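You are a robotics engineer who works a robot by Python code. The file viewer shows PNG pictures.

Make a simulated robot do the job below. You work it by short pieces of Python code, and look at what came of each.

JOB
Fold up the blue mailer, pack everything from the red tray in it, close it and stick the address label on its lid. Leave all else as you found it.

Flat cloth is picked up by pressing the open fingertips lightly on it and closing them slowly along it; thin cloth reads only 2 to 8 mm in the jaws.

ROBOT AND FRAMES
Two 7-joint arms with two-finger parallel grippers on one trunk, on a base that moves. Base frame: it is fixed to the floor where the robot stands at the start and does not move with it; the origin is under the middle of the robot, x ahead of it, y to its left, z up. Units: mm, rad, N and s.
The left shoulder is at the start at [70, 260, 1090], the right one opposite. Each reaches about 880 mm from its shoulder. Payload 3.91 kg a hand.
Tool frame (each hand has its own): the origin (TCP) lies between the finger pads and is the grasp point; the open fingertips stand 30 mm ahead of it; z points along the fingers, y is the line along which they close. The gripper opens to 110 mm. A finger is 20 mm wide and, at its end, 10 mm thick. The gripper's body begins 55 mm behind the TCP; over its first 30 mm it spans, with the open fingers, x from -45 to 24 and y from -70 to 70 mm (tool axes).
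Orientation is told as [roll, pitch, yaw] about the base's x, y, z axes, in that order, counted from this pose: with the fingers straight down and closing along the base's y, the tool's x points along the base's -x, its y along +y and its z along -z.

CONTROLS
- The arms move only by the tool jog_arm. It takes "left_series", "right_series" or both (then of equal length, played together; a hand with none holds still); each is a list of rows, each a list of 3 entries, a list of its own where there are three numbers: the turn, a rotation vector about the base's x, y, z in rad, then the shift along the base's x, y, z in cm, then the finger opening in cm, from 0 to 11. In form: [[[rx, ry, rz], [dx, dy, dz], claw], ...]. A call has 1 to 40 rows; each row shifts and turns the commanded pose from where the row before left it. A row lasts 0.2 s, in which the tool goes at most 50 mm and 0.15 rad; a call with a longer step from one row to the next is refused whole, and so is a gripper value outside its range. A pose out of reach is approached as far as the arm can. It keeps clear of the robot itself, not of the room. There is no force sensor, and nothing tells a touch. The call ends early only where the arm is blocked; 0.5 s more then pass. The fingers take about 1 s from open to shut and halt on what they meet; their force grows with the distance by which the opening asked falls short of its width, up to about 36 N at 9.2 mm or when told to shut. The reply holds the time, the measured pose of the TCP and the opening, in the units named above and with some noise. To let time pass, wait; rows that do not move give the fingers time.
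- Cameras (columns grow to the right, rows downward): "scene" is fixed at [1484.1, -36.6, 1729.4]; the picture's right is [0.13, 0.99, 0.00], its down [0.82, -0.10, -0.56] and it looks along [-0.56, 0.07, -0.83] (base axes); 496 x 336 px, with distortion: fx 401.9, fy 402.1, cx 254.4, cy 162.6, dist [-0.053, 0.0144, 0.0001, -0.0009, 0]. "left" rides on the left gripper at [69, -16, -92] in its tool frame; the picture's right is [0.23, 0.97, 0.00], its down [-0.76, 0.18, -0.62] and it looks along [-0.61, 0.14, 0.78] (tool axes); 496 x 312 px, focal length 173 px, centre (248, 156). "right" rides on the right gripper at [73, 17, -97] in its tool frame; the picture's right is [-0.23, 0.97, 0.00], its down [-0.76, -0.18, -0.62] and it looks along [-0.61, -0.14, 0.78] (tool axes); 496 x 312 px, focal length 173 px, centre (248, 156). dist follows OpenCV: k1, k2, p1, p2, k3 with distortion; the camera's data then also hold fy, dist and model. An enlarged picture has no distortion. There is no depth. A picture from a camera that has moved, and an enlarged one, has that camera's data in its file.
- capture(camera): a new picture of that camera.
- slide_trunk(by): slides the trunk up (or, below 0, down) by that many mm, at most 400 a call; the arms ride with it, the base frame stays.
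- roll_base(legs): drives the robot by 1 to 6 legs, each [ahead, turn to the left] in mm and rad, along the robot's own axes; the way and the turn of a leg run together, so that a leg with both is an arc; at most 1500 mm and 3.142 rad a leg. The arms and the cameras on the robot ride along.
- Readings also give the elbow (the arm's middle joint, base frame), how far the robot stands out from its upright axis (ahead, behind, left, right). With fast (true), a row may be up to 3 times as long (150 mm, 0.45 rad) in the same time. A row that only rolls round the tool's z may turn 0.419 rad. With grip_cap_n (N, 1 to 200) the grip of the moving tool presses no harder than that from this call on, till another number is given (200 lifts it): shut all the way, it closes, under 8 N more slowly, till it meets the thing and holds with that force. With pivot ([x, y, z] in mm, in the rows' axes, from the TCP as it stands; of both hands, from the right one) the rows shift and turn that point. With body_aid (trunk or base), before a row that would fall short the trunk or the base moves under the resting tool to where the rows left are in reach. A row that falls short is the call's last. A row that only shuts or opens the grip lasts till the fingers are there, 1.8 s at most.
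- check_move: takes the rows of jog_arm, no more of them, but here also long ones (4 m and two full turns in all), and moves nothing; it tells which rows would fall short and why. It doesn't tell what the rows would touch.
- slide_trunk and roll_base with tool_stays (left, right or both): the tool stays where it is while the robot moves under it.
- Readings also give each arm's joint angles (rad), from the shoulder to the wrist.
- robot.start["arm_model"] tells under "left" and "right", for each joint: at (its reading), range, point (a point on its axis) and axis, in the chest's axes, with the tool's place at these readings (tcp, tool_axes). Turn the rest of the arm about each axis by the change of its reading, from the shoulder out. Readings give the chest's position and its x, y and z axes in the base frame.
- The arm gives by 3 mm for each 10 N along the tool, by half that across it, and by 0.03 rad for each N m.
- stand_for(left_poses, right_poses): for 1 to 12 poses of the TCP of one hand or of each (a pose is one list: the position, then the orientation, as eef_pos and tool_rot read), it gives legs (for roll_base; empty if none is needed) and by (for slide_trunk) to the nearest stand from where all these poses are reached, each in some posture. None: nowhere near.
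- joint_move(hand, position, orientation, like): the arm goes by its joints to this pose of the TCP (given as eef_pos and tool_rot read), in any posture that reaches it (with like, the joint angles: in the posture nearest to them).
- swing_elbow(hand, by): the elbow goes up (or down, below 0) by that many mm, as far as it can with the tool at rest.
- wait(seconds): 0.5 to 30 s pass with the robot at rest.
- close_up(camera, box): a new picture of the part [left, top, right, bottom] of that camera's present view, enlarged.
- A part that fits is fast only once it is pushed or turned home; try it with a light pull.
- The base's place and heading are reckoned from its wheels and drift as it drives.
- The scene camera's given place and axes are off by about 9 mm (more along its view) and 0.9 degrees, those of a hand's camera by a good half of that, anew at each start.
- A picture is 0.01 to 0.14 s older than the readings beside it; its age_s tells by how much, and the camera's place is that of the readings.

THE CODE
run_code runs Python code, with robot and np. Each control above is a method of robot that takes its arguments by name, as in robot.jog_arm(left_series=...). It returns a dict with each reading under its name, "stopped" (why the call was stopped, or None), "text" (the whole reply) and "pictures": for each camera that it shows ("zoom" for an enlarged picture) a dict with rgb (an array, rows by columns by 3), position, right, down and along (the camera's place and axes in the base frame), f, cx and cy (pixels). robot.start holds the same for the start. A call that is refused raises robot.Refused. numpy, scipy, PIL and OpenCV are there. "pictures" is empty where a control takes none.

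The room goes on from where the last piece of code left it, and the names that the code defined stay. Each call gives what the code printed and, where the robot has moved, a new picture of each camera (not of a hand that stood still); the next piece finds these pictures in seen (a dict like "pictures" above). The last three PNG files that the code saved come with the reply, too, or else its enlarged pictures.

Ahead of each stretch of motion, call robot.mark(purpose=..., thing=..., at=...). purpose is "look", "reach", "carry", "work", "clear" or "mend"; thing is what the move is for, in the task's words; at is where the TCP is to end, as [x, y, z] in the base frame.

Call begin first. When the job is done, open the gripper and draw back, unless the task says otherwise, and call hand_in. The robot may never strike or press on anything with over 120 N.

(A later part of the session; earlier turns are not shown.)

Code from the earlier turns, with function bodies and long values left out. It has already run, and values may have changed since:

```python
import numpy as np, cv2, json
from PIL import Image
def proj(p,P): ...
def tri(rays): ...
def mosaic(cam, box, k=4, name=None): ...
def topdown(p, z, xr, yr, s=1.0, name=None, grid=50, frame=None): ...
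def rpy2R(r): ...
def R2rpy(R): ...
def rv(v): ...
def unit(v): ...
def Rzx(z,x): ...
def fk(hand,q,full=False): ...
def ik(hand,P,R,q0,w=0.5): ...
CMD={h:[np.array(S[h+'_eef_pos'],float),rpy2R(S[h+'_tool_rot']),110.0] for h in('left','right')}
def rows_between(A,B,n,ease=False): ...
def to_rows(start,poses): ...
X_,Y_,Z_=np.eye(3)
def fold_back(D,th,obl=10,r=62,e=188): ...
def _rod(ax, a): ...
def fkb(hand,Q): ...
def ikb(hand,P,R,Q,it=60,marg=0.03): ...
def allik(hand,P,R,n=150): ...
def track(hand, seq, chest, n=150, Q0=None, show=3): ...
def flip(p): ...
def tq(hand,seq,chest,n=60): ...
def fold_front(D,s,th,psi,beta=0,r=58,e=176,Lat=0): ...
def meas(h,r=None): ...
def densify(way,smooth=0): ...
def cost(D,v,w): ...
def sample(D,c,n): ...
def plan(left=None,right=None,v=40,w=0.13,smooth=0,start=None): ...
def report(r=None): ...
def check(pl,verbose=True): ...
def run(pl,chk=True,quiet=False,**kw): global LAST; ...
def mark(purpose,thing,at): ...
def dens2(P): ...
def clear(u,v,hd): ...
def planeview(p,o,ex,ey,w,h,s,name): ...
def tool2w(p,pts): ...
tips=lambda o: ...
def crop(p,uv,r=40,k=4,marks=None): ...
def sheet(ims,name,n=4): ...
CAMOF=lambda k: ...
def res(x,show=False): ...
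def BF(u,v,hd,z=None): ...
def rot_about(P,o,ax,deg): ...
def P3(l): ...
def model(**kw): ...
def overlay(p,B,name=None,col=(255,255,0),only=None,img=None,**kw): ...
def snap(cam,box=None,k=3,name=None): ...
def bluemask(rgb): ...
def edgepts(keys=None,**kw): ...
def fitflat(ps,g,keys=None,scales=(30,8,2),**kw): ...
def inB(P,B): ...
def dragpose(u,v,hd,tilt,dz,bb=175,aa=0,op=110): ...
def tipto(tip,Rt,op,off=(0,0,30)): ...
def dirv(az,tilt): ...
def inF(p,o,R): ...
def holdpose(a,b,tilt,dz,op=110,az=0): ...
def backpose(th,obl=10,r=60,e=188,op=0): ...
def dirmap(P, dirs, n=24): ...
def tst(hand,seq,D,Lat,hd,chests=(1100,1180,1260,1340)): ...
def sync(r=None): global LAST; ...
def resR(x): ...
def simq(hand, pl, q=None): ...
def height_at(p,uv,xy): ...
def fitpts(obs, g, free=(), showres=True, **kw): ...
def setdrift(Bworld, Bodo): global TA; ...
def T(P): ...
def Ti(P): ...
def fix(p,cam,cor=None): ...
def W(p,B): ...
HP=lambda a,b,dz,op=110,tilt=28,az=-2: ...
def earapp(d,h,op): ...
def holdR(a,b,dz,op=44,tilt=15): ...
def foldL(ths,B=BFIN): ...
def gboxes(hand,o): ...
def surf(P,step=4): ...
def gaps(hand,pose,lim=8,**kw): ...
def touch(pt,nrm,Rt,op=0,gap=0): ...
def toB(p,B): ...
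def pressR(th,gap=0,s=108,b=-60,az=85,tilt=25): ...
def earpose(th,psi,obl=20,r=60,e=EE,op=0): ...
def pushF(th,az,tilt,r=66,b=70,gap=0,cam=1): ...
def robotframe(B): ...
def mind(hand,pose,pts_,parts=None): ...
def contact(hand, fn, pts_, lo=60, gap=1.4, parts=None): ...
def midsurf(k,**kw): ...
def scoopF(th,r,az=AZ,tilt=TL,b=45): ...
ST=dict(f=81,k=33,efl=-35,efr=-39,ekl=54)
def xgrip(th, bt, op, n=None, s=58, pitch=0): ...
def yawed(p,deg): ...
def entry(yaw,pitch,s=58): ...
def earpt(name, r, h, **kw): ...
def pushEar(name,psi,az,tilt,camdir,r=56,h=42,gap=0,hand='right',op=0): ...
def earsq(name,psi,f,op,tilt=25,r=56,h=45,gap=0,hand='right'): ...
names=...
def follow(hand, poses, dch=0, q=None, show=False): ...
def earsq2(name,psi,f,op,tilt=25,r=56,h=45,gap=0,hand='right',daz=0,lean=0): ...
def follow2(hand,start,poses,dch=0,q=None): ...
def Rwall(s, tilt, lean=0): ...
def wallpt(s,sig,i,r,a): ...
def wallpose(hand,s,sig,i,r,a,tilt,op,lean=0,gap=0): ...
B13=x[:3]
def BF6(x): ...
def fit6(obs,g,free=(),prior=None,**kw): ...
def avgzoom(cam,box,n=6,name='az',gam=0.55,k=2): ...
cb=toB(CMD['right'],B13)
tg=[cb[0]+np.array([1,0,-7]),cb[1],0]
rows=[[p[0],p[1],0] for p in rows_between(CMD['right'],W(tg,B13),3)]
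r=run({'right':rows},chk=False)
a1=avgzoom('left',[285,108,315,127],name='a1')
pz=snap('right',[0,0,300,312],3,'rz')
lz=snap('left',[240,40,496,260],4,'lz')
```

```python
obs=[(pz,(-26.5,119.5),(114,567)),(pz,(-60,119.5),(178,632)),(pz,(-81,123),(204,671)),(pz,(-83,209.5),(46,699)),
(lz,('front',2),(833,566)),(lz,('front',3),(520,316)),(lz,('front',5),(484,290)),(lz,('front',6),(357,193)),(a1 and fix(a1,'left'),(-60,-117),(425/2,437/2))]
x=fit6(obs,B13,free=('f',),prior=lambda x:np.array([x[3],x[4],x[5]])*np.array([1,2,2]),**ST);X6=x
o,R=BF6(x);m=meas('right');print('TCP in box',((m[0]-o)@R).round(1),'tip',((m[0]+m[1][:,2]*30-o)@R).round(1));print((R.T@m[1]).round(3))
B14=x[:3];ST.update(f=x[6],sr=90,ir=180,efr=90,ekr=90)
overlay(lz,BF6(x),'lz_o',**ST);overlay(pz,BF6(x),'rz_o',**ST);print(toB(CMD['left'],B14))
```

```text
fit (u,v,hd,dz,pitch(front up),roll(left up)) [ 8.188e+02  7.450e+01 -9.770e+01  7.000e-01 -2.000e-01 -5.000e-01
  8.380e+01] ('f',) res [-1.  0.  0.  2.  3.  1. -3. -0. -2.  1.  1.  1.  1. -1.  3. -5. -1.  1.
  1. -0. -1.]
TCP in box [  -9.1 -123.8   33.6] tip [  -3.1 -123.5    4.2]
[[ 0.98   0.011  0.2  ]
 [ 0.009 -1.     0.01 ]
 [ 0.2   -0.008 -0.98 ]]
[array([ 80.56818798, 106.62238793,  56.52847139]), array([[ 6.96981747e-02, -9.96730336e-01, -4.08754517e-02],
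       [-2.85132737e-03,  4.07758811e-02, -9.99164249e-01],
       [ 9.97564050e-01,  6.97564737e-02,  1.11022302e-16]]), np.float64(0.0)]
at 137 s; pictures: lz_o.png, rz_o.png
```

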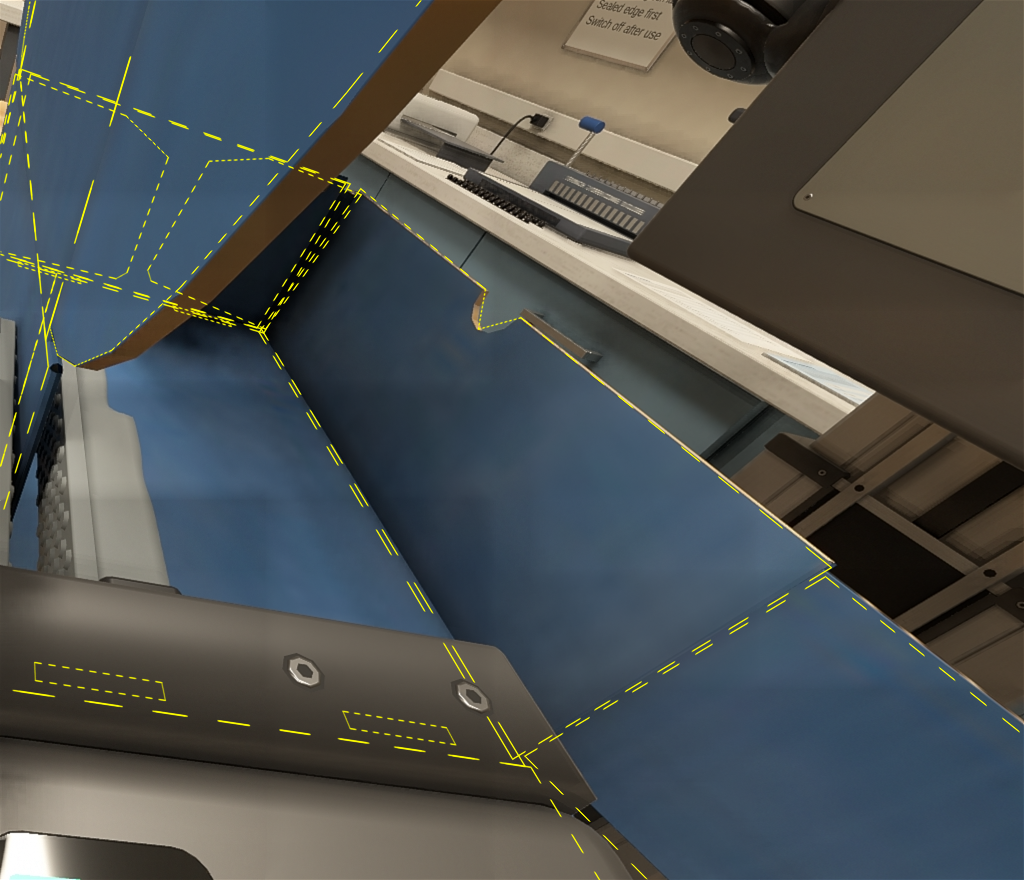

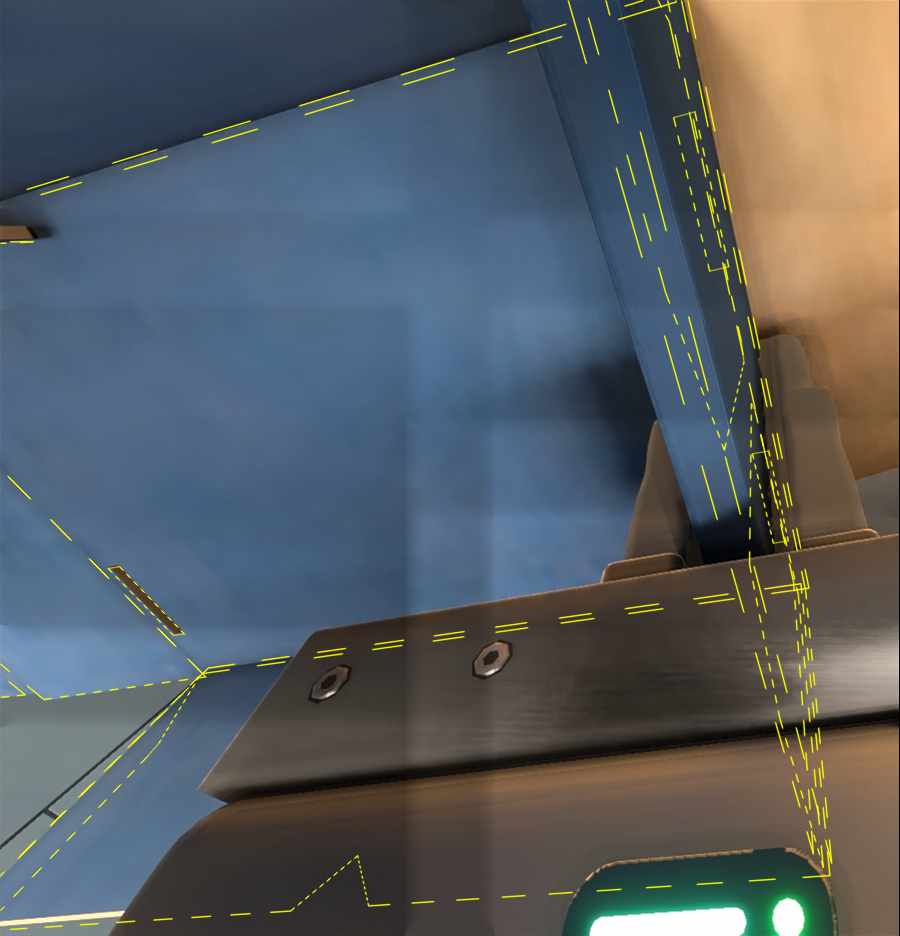

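```python
ST.update(f=84,k=86.5,efl=-34)
def earsqL(psi,f,op,daz=0,r=56,tilt=25): return earsq2('efl',psi,f,op,tilt=tilt,r=r,hand='left',daz=daz)
cl=toB(CMD['left'],B14);RX=Rzx(-Y_,Z_)
out=[[np.array([77,110,57.]),cl[1],24],[np.array([64,140,57.]),RX,50],[np.array([55,178,59.]),RX,64]]
lookL=tipto((5,172,70),Rzx(dirv(-90,75),-Y_+Z_),30)
for daz in (0,-12,-20):
  for tilt in (25,35):
    EL=[(-34,84,8,daz,52),(0,84,14,daz*.6,54),(30,84,40,daz*.25,56),(60,85,66,0,56),(90,85,82,0,56),(115,85,74,0,56),(135,86,54,0,56),(152,86,34,0,56),(168,86,16,0,56)]
    el=[earsqL(*e,tilt=tilt) for e in EL]
    over=[[el[0][0]+np.array([30,4,72]),el[0][1],8],[el[0][0]+np.array([-10,4,66]),el[0][1],8],[el[0][0]+np.array([-10,4,8]),el[0][1],8]]
    print(daz,tilt,follow2('left',CMD['left'],[W(p,B14) for p in out+[lookL]+over+el]))
for e,p in zip(EL,el): print(e,p[0].round(0),gaps('left',p,5,**{**ST,'efl':e[0],'f':e[1]}))
```

```text
0 25 (np.float64(0.0), np.float64(0.03), np.int64(3), array([ 2.19,  0.5 , -2.37,  2.07, -0.47,  0.34, -1.66]), array([ 870.,  863., 1342.]))
0 35 (np.float64(0.0), np.float64(0.03), np.int64(3), array([ 2.13,  0.62, -2.37,  2.07, -0.36,  0.36, -1.74]), array([ 900.,  891., 1312.]))
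-12 25 (np.float64(0.0), np.float64(0.03), np.int64(3), array([ 2.18,  0.5 , -2.36,  2.07, -0.48,  0.34, -1.66]), array([ 871.,  863., 1340.]))
-12 35 (np.float64(0.0), np.float64(0.03), np.int64(3), array([ 2.12,  0.62, -2.36,  2.07, -0.37,  0.36, -1.74]), array([ 901.,  892., 1310.]))
-20 25 (np.float64(0.0), np.float64(0.03), np.int64(3), array([ 2.18,  0.5 , -2.35,  2.07, -0.48,  0.34, -1.66]), array([ 872.,  863., 1339.]))
-20 35 (np.float64(0.0), np.float64(0.03), np.int64(3), array([ 2.12,  0.63, -2.35,  2.06, -0.38,  0.36, -1.75]), array([ 902.,  893., 1309.]))
(-34, 84, 8, -20, 52) [-139.  171.   63.] fin-/efl -4
(0, 84, 14, -12.0, 54) [-111.  196.   66.] fin-/efl 2
(30, 84, 40, -5.0, 56) [-89. 196.  70.] tip-/efl 3, fin-/efl 3
(60, 85, 66, 0, 56) [-80. 177.  72.] tip-/efl 2
(90, 85, 82, 0, 56) [-75. 150.  73.] tip-/efl 3
(115, 85, 74, 0, 56) [-72. 126.  73.] tip-/efl 2
(135, 86, 54, 0, 56) [-70. 107.  71.] tip-/efl 2
(152, 86, 34, 0, 56) [-72.  95.  70.] tip+/front 4, fin+/front 4, fin+/efl 5, tip-/efl 3
(168, 86, 16, 0, 56) [-78.  87.  69.] tip+/front 2, fin+/front 1, fin+/efl 2, tip-/efl 3
at 137 s; pictures: none, as the robot has not moved
```

```python
for p in densify([cl]+out+[lookL],12)[::10]: print((p[0]+p[1][:,2]*30).round(0),round(p[2]),gaps('left',p,6,**{**ST,'ekl':85}))
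pl=plan(left=[W(p,B14) for p in out+[lookL]],v=26,smooth=12)
mark('clear','back left ear of the blue mailer',pl['left'][-1][0])
run(pl)
lz=snap('left',[100,0,400,240],3,'lz');overlay(lz,BF(*B14),'lz_o',**{**ST,'ekl':85});None
```

```text
[79. 77. 57.] 0 tip+/back 3, fin+/back 2, tip-/back -4, fin-/back -3, fin+/ekl -5, fin-/ekl -3, cam/wl 6
[75. 83. 57.] 26 tip-/back 4, fin-/back 5, fin+/ekl -7, fin-/ekl 4
[68. 99. 57.] 41 tip-/back 5, fin-/back 6, tip+/ekl 0, fin+/ekl -1, tip-/ekl 4, fin-/ekl 5
[ 62. 118.  57.] 53 tip-/back 5, tip+/ekl -4, tip-/ekl 4
[ 58. 137.  58.] 60 
[ 48. 151.  61.] 59 
[ 32. 159.  64.] 48 
[ 15. 167.  68.] 37 
  left [831.9 600.2 979.8] err [-1.2  0.7 -0.8] rot err [-0.004 -0.004  0.004] open 32.0 q [ 1.74  0.84 -2.42  1.46  0.51  1.03 -1.66] elb [ 947.  939. 1190.]
  right [540.  460.6 937.4] err [0.7 3.9 9.6] rot err [ 0.011  0.005 -0.003] open 9.4 q [ 1.94  0.14 -2.01  1.85 -1.14  0.06  0.2 ] elb [ 319.  415. 1292.]
  t 138.6 chest [318.4, 933.8, 1165.8] stopped None
at 139 s; pictures: scene, left, lz.png, lz_o.png
```

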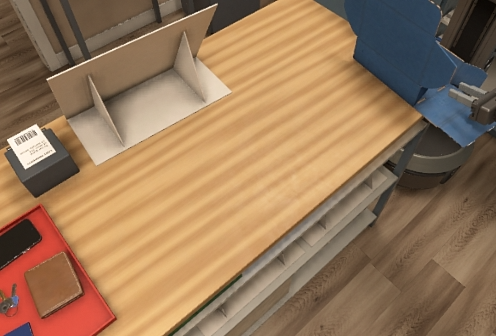

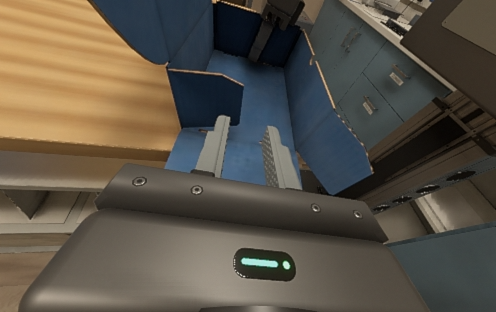

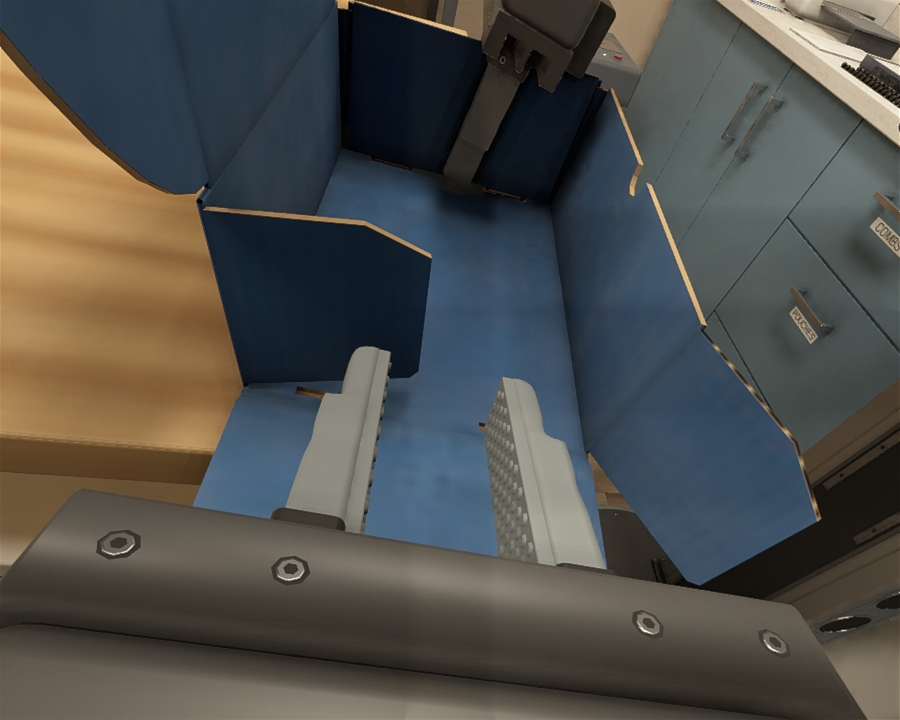

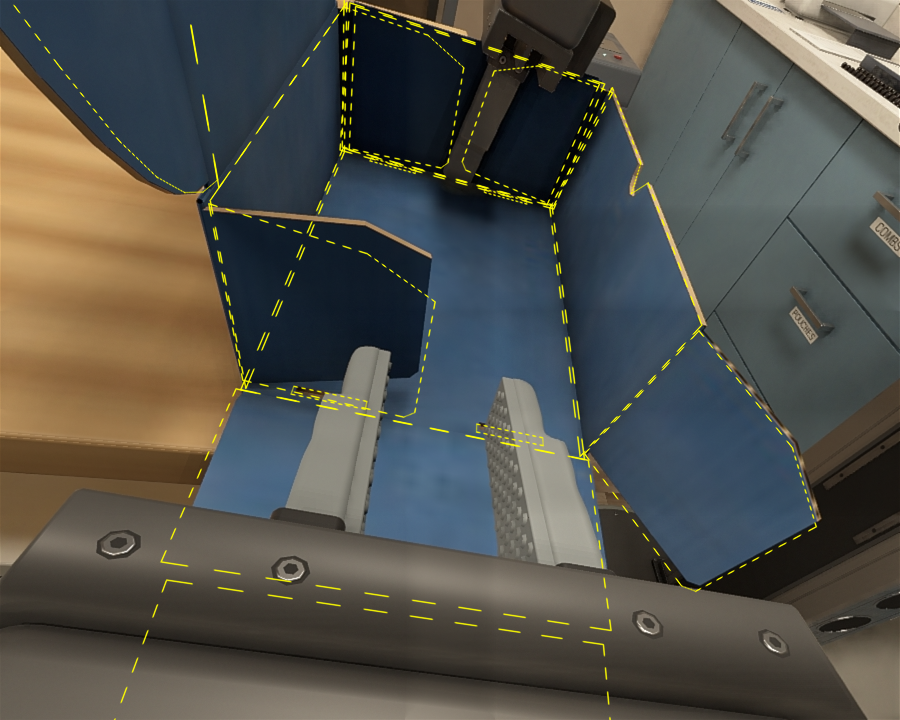

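```python
a1=avgzoom('left',[208,40,256,70],name='a1',gam=0.5);a2=avgzoom('left',[250,48,290,73],name='a2',gam=0.5);a3=avgzoom('left',[205,0,310,66],name='a3',gam=0.5)
```

```text
at 139 s; pictures: a1.png, a2.png, a3.png
```

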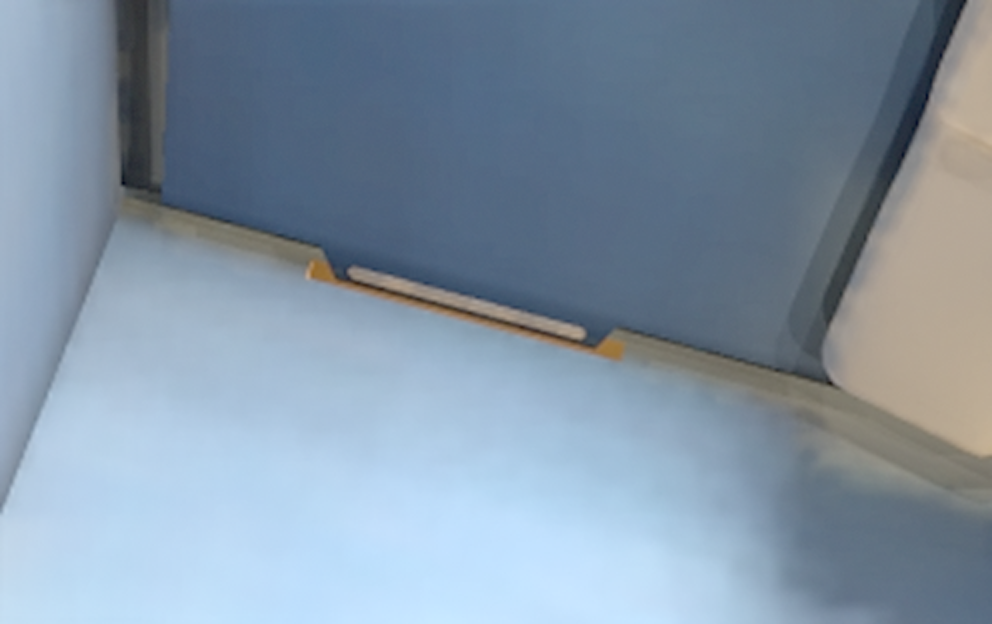

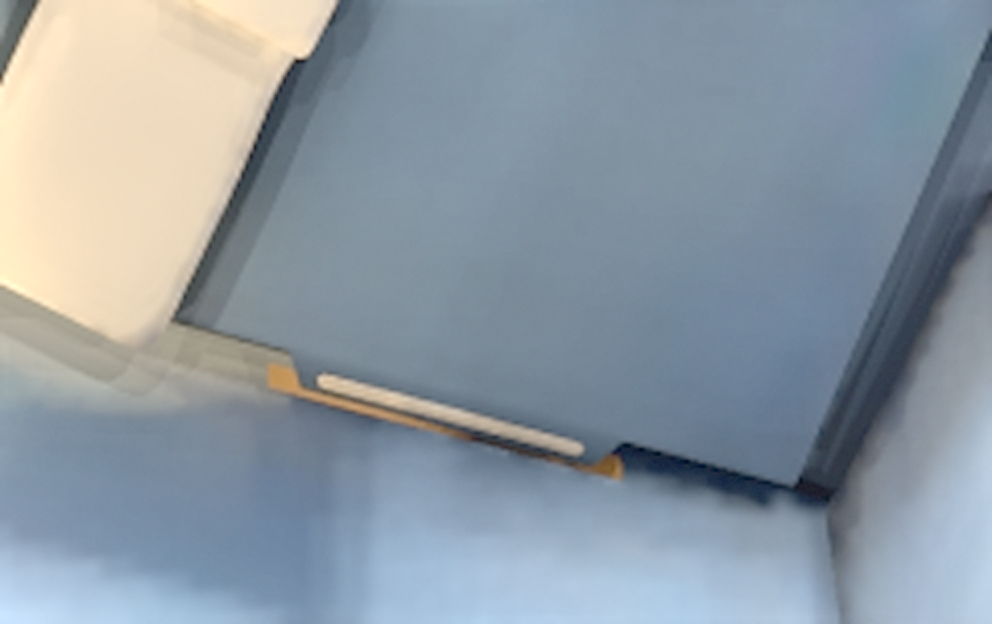

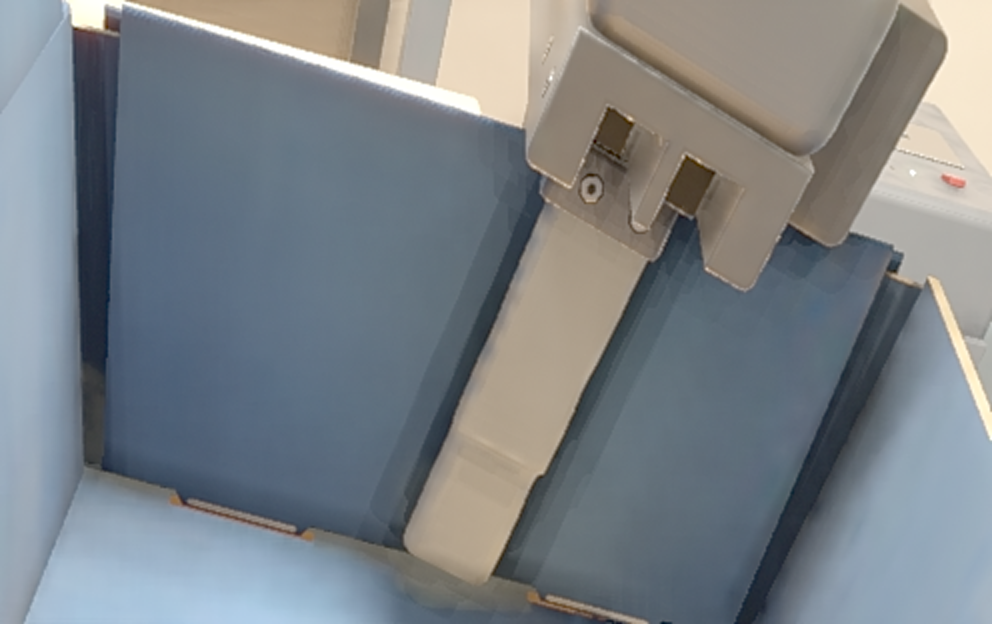

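```python
a1=avgzoom('left',[208,0,236,17],name='a1',gam=0.8);a2=avgzoom('left',[284,16,312,34],name='a2',gam=0.6);a3=avgzoom('left',[240,2,268,20],name='a3',gam=0.8)
print(inB(np.array(fix(a1,'left')['position']),B14))
```

```text
[ 20.90254455 284.95814505 179.42027976]
at 139 s; pictures: a1.png, a2.png, a3.png
```

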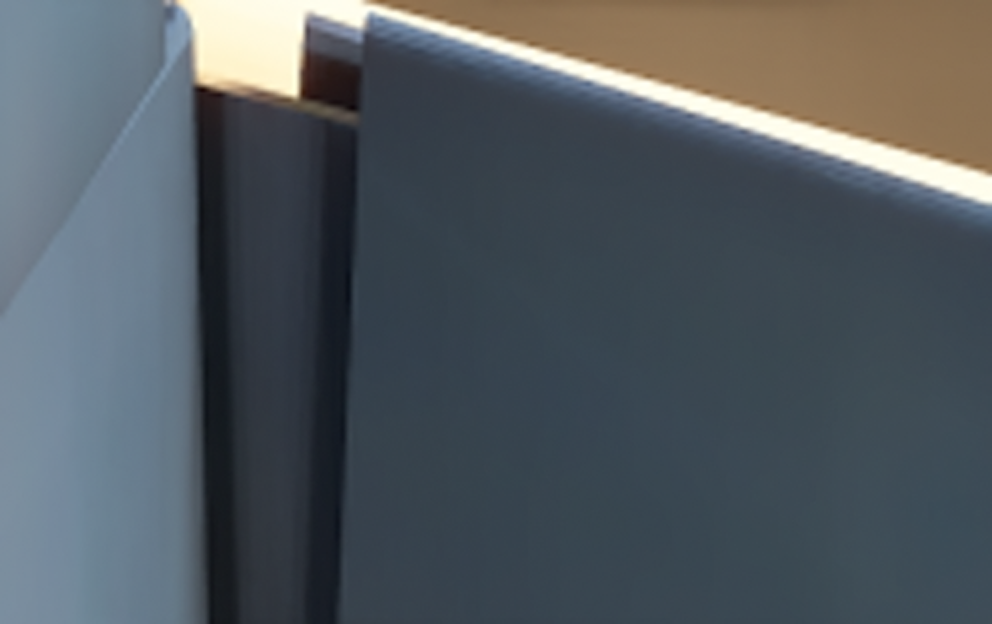

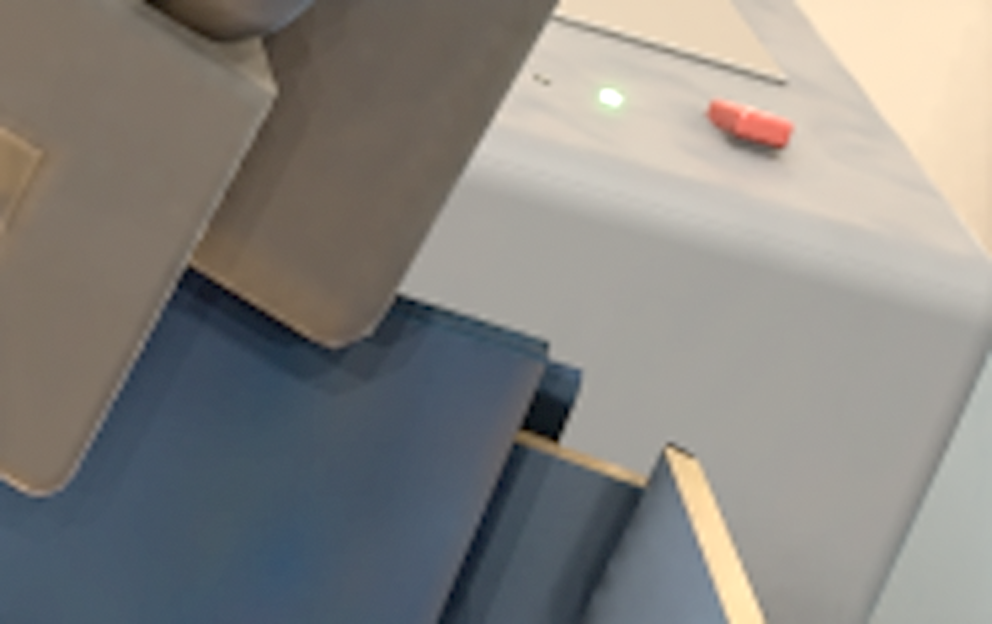

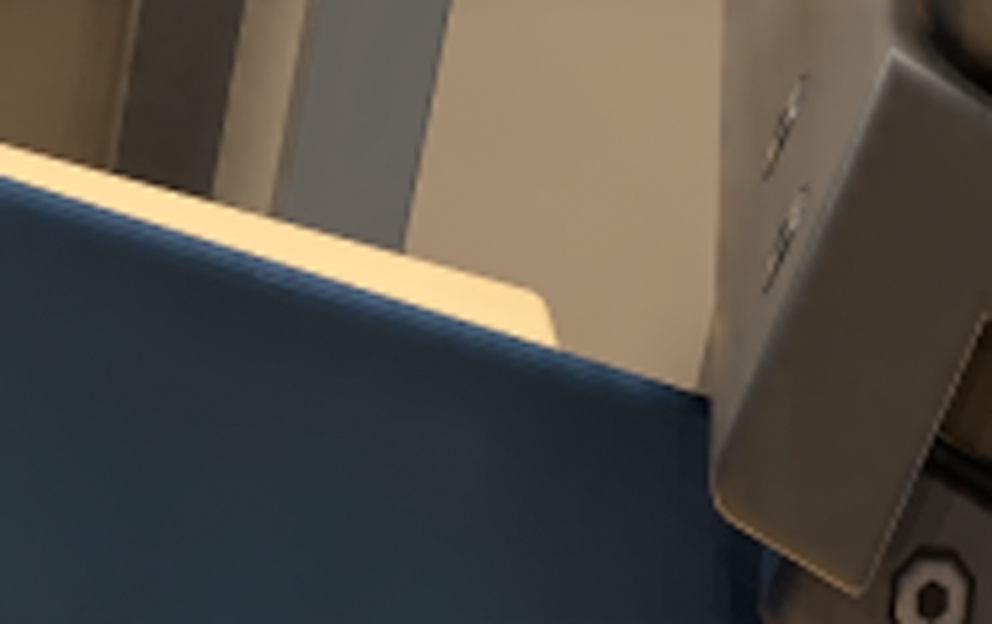

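```python
cb=toB(CMD['right'],B14);print(cb[0]);Rt=rv(-X_*np.radians(4.5))@cb[1];print(Rt[:,2])
w1=[cb[0]+np.array([0,0,8]),rv(-X_*np.radians(1.5))@cb[1],0];w2=[cb[0]+np.array([0,0,8]),Rt,0];w3=[cb[0],Rt,0]
rows=[W(p,B14) for p in [w1,w2,w2]+rows_between(w2,w3,3)]
mark('work','press the inner right wall of the blue mailer out against the ears and its top down',rows[-1][0])
r=run({'right':rows},chk=False,grip_cap_n=11)
print(toB(meas('right'),B14))
a1=avgzoom('left',[208,40,256,70],name='a1',gam=0.5);a2=avgzoom('left',[250,48,290,73],name='a2',gam=0.5);a3=avgzoom('left',[284,16,312,34],name='a3',gam=0.6)
```

```text
[  -5.54683077 -125.52586717   24.89748824]
[ 0.2078963  -0.07422226 -0.97533081]
  left [831.7 599.3 979.8] err [-1.4 -0.2 -0.8] rot err [-0.006 -0.005  0.005] open 30.4 q [ 1.74  0.84 -2.43  1.46  0.51  1.03 -1.66] elb [ 947.  940. 1188.]
  right [539.4 459.8 936.5] err [0.1 3.1 8.7] rot err [ 0.034 -0.031  0.006] open 10.4 q [ 1.95  0.11 -2.02  1.83 -1.17  0.08  0.19] elb [ 328.  423. 1294.]
  t 140.5 chest [318.4, 930.6, 1165.7] stopped None
[array([  -8.26358743, -123.98353225,   33.61859121]), array([[ 0.9810917 ,  0.01946137,  0.19256253],
       [ 0.02588973, -0.99918641, -0.03092328],
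       [ 0.19180405,  0.03532397, -0.98079734]]), 10.4]
at 141 s; pictures: scene, a1.png, a2.png, a3.png
```

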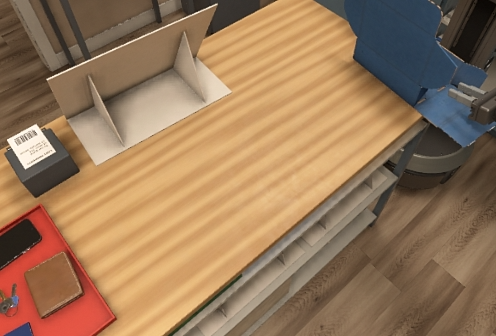

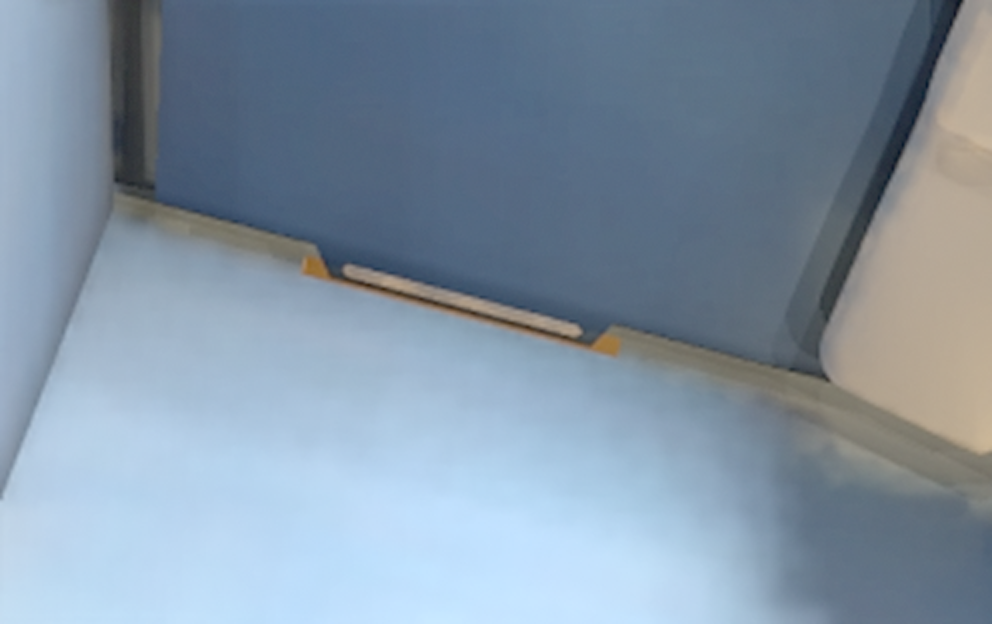

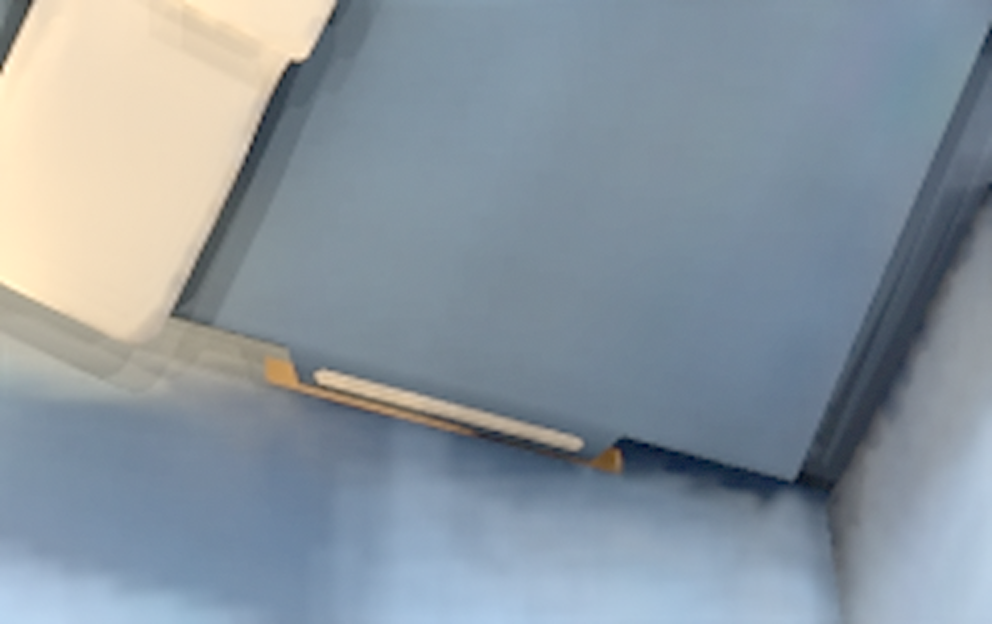

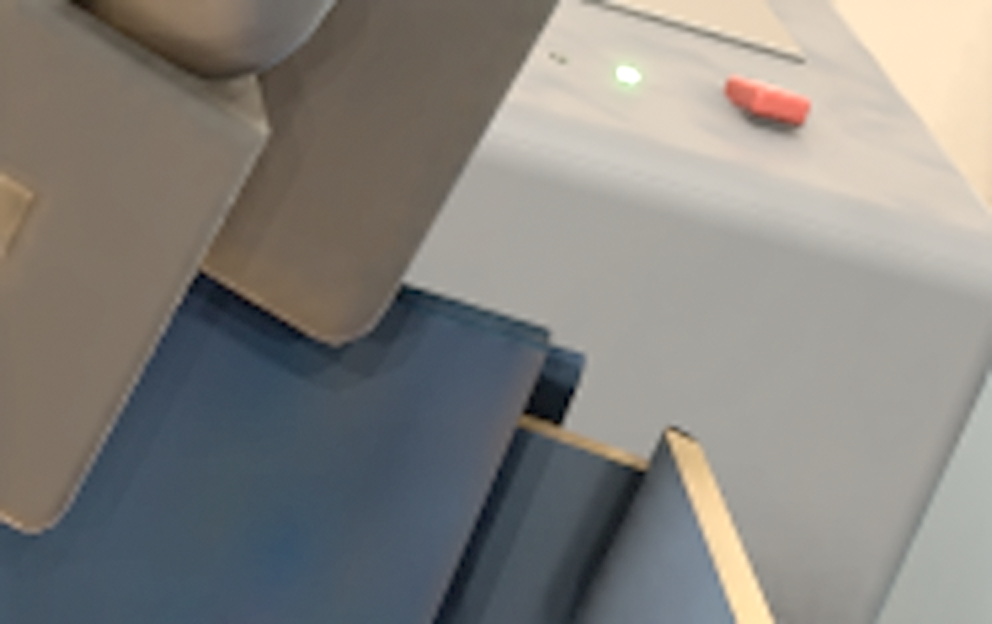

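```python
cb=toB(CMD['right'],B14)
w3=[cb[0]+np.array([1.5,0,-8]),rv(X_*np.radians(2))@cb[1],0]
rows=[W(p,B14) for p in rows_between(cb,w3,4)]
mark('work','press the top of the right wall of the blue mailer down so its tabs click',rows[-1][0])
r=run({'right':rows},chk=False,grip_cap_n=6)
print([l for l in r['text'].split('\n') if not l.startswith(('left_','right_','chest','time'))]);print(toB(meas('right'),B14))
a1=avgzoom('left',[208,40,256,70],name='a1',gam=0.5);a2=avgzoom('left',[250,48,290,73],name='a2',gam=0.5);a3=avgzoom('left',[284,16,312,34],name='a3',gam=0.6)
```

```text
left [831.6 601.6 979.6] err [-1.5  2.1 -1. ] rot err [-0.007 -0.007  0.003] open 30.4 q [ 1.74  0.84 -2.43  1.46  0.51  1.03 -1.66] elb [ 947.  940. 1188.]
  right [539.7 460.5 935.2] err [-0.3  5.1 15.4] rot err [ 0.025 -0.004 -0.003] open 10.5 q [ 1.94  0.11 -2.01  1.82 -1.16  0.09  0.19] elb [ 325.  424. 1291.]
  t 141.7 chest [318.6, 933.0, 1165.5] stopped None
["right joints allow a turn about the tool's z of: [2.793, -3.316]", 'trunk travel left (down, up): [-676.0, 264.0]', 'robot x, y, heading: [319.3, 928.8, -0.989]', 'stands out: [622.0, 284.0, 608.0, 346.0]']
[array([  -8.74310324, -123.39186969,   32.31859121]), array([[ 0.9820764 ,  0.00992848,  0.1882216 ],
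       [ 0.01510806, -0.99954507, -0.0261038 ],
       [ 0.1878768 ,  0.02847959, -0.98177962]]), 10.5]
at 142 s; pictures: scene, a1.png, a2.png, a3.png
```

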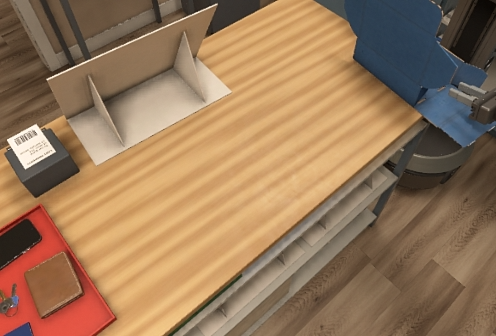

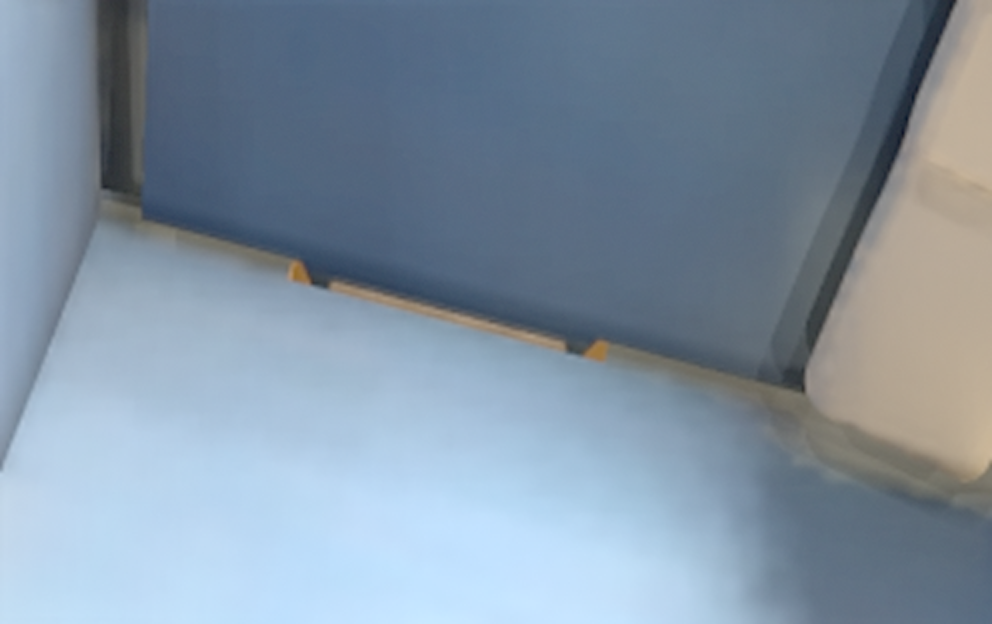

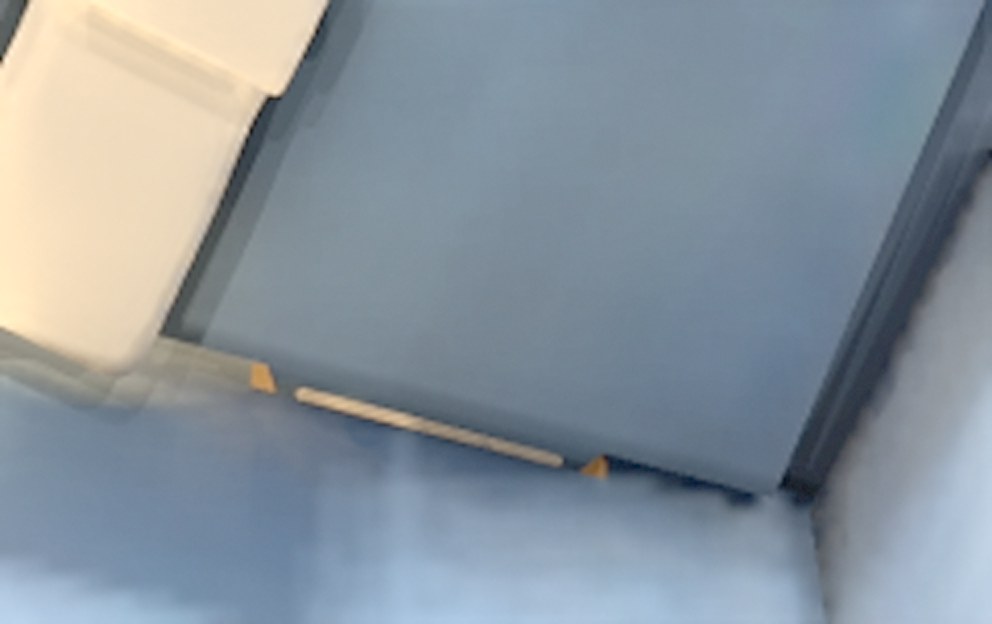

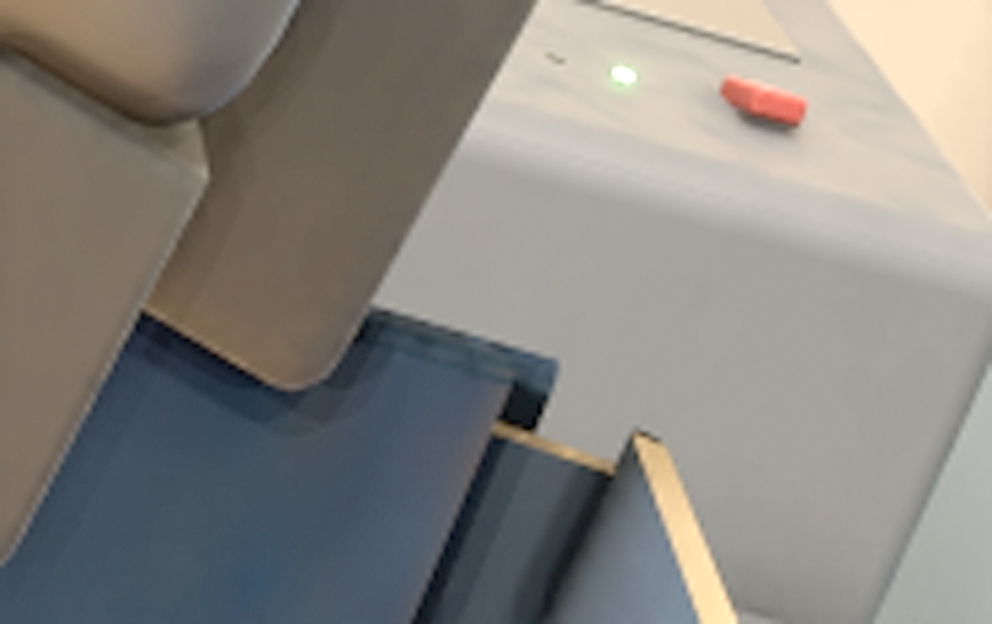

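```python
m=toB(meas('right'),B14);R0=Rwall(-1,0,12)
w1=[np.array([-8.5,-124.5,35.5]),R0,0];w2=[np.array([-9.5,-122.5,41]),R0,20]
rows=[W(p,B14) for p in rows_between(toB(CMD['right'],B14),w1,2)+[[w1[0],R0,20],w2]]
mark('work','check that the right wall of the blue mailer holds',rows[-1][0])
r=run({'right':rows},chk=False)
a1=avgzoom('left',[208,40,256,70],name='a1',gam=0.5);a2=avgzoom('left',[250,48,290,73],name='a2',gam=0.5);a3=avgzoom('left',[284,16,312,34],name='a3',gam=0.6)
```

```text
left [833.2 599.8 979.4] err [ 0.1  0.3 -1.2] rot err [2.586 1.372 1.129] open 30.4 q [ 1.74  0.84 -2.43  1.46  0.51  1.03 -1.66] elb [ 947.  940. 1188.]
  right [540.1 465.6 945.7] err [-0.   4.   1.8] rot err [ 0.143 -0.293 -3.122] open 20.4 q [ 1.96  0.13 -1.99  1.87 -1.17  0.06  0.23] elb [ 320.  419. 1298.]
  t 143.8 chest [319.6, 930.9, 1165.1] stopped None
at 144 s; pictures: scene, right, a1.png, a2.png, a3.png
```

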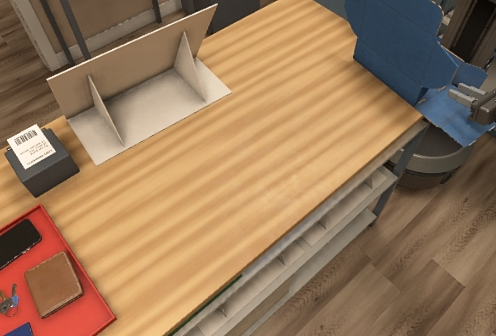

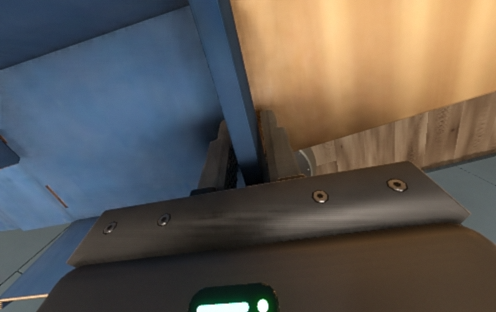

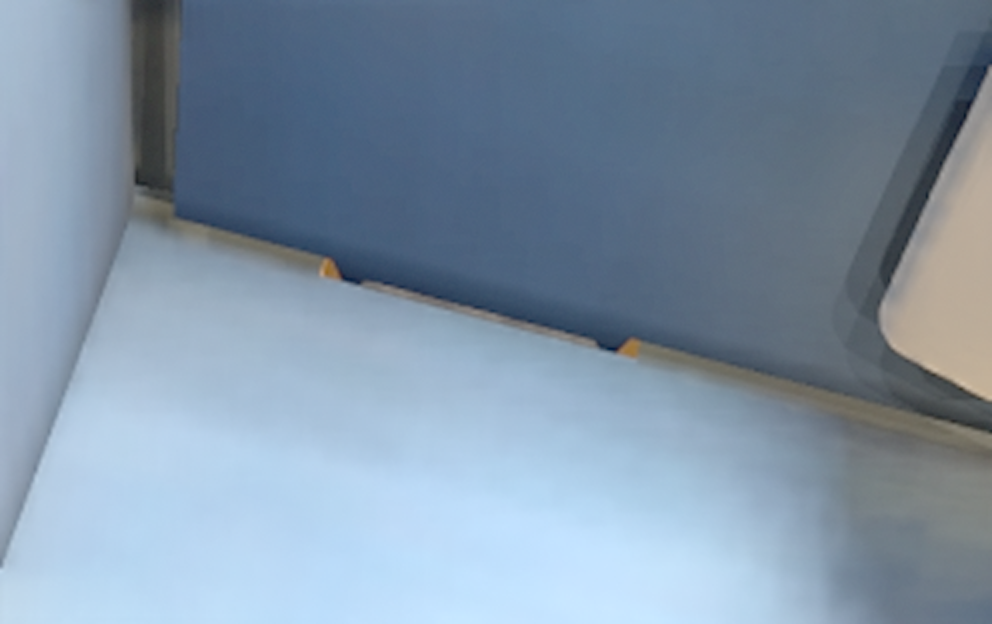

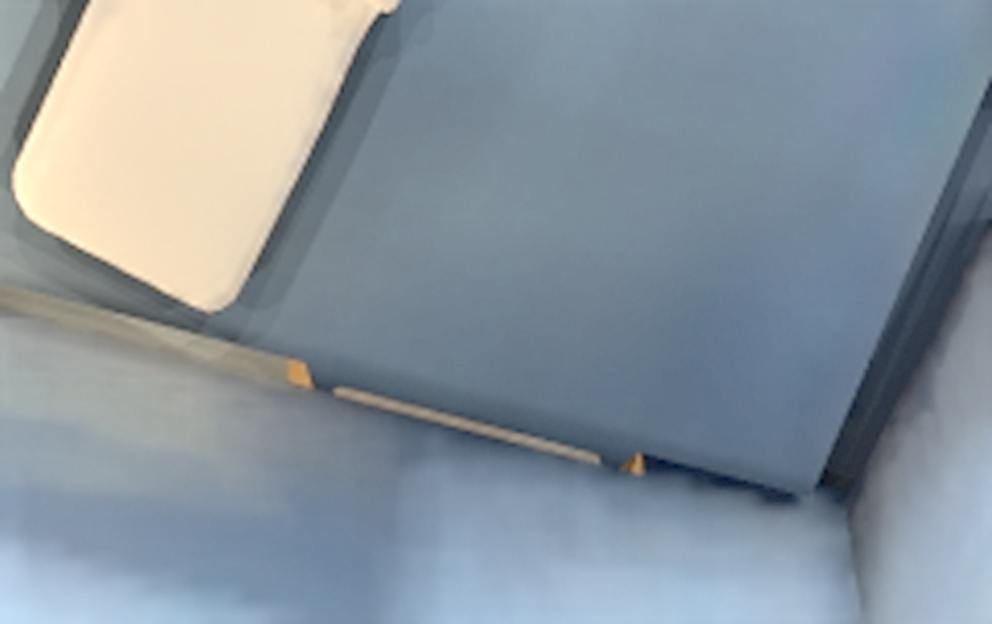

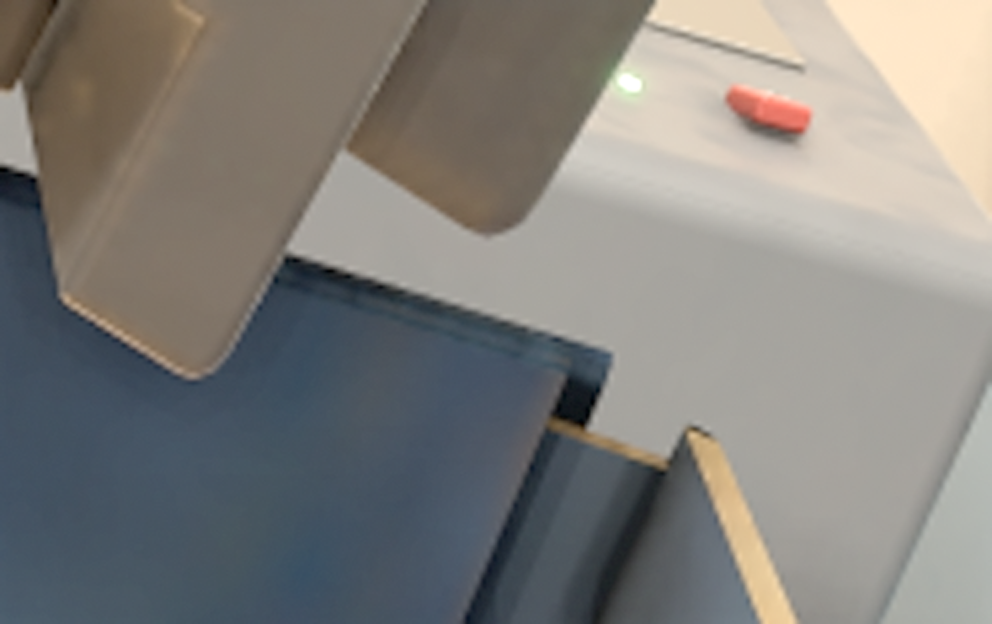

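```python
R0=np.diag([-1.,1,-1]);report()
import types
used=set()
for n,f in list(globals().items()):
    if isinstance(f,types.FunctionType):
        def names(c):
            s=set(c.co_names)
            for k in c.co_consts:
                if isinstance(k,types.CodeType): s|=names(k)
            return s
        used|={x for x in names(f.__code__) if x in globals() and not callable(globals()[x]) and not isinstance(globals()[x],types.ModuleType)}
print(sorted(used))
```

```text
  left [833.2 599.8 979.4] err [ 0.1  0.3 -1.2] rot err [-0.004 -0.005  0.003] open 30.4 q [ 1.74  0.84 -2.43  1.46  0.51  1.03 -1.66] elb [ 947.  940. 1188.]
  right [540.1 465.6 945.7] err [-0.   4.   1.8] rot err [-0.002  0.007  0.002] open 20.4 q [ 1.96  0.13 -1.99  1.87 -1.17  0.06  0.23] elb [ 320.  419. 1298.]
  t 143.8 chest [319.6, 930.9, 1165.1] stopped None
['AM', 'B10', 'CMD', 'COR', 'DEF', 'DR', 'EE', 'F', 'HI', 'LAST', 'LO', 'OB', 'OUT', 'POSE', 'R0', 'ROBS', 'SG', 'ST', 'TA', 'TIPOBS', 'X_', 'Y_', 'Z', 'ZB', 'Z_', 'k', 'keys', 'r_', 'rng', 'robot', 'x']
at 144 s; pictures: none, as the robot has not moved
```

```python
Rt=rv(-X_*np.radians(2.5))@Rwall(-1,0,12)
w1=[np.array([-6.5,-124.5,37]),Rt,0];w2=[np.array([-3.5,-125.3,13.5]),Rt,0]
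rows=[W(p,B14) for p in [w1,w1,w1]+rows_between(w1,w2,5)]
mark('work','press the right wall of the blue mailer home',rows[-1][0])
r=run({'right':rows},chk=False,grip_cap_n=6)
print(toB(meas('right'),B14))
a1=avgzoom('left',[208,40,256,70],name='a1',gam=0.5);a2=avgzoom('left',[250,48,290,73],name='a2',gam=0.5);a3=avgzoom('left',[284,16,312,34],name='a3',gam=0.6)
```

```text
left [830.8 602.  981.3] err [-2.3  2.5  0.7] rot err [-0.008 -0.007  0.006] open 30.4 q [ 1.74  0.84 -2.43  1.46  0.51  1.03 -1.66] elb [ 947.  940. 1188.]
  right [541.4 462.3 935.1] err [ 0.9  7.3 18.7] rot err [ 0.032 -0.013  0.004] open 10.0 q [ 1.93  0.12 -2.    1.82 -1.17  0.08  0.19] elb [ 324.  420. 1285.]
  t 146.1 chest [316.6, 935.6, 1165.7] stopped None
[array([  -9.54338311, -121.04889036,   32.21859121]), array([[ 0.98253962,  0.00422118,  0.1860056 ],
       [ 0.0072538 , -0.99985159, -0.01562642],
       [ 0.18591204,  0.01670282, -0.98242441]]), 10.0]
at 146 s; pictures: scene, right, left, a1.png, a2.png, a3.png
```

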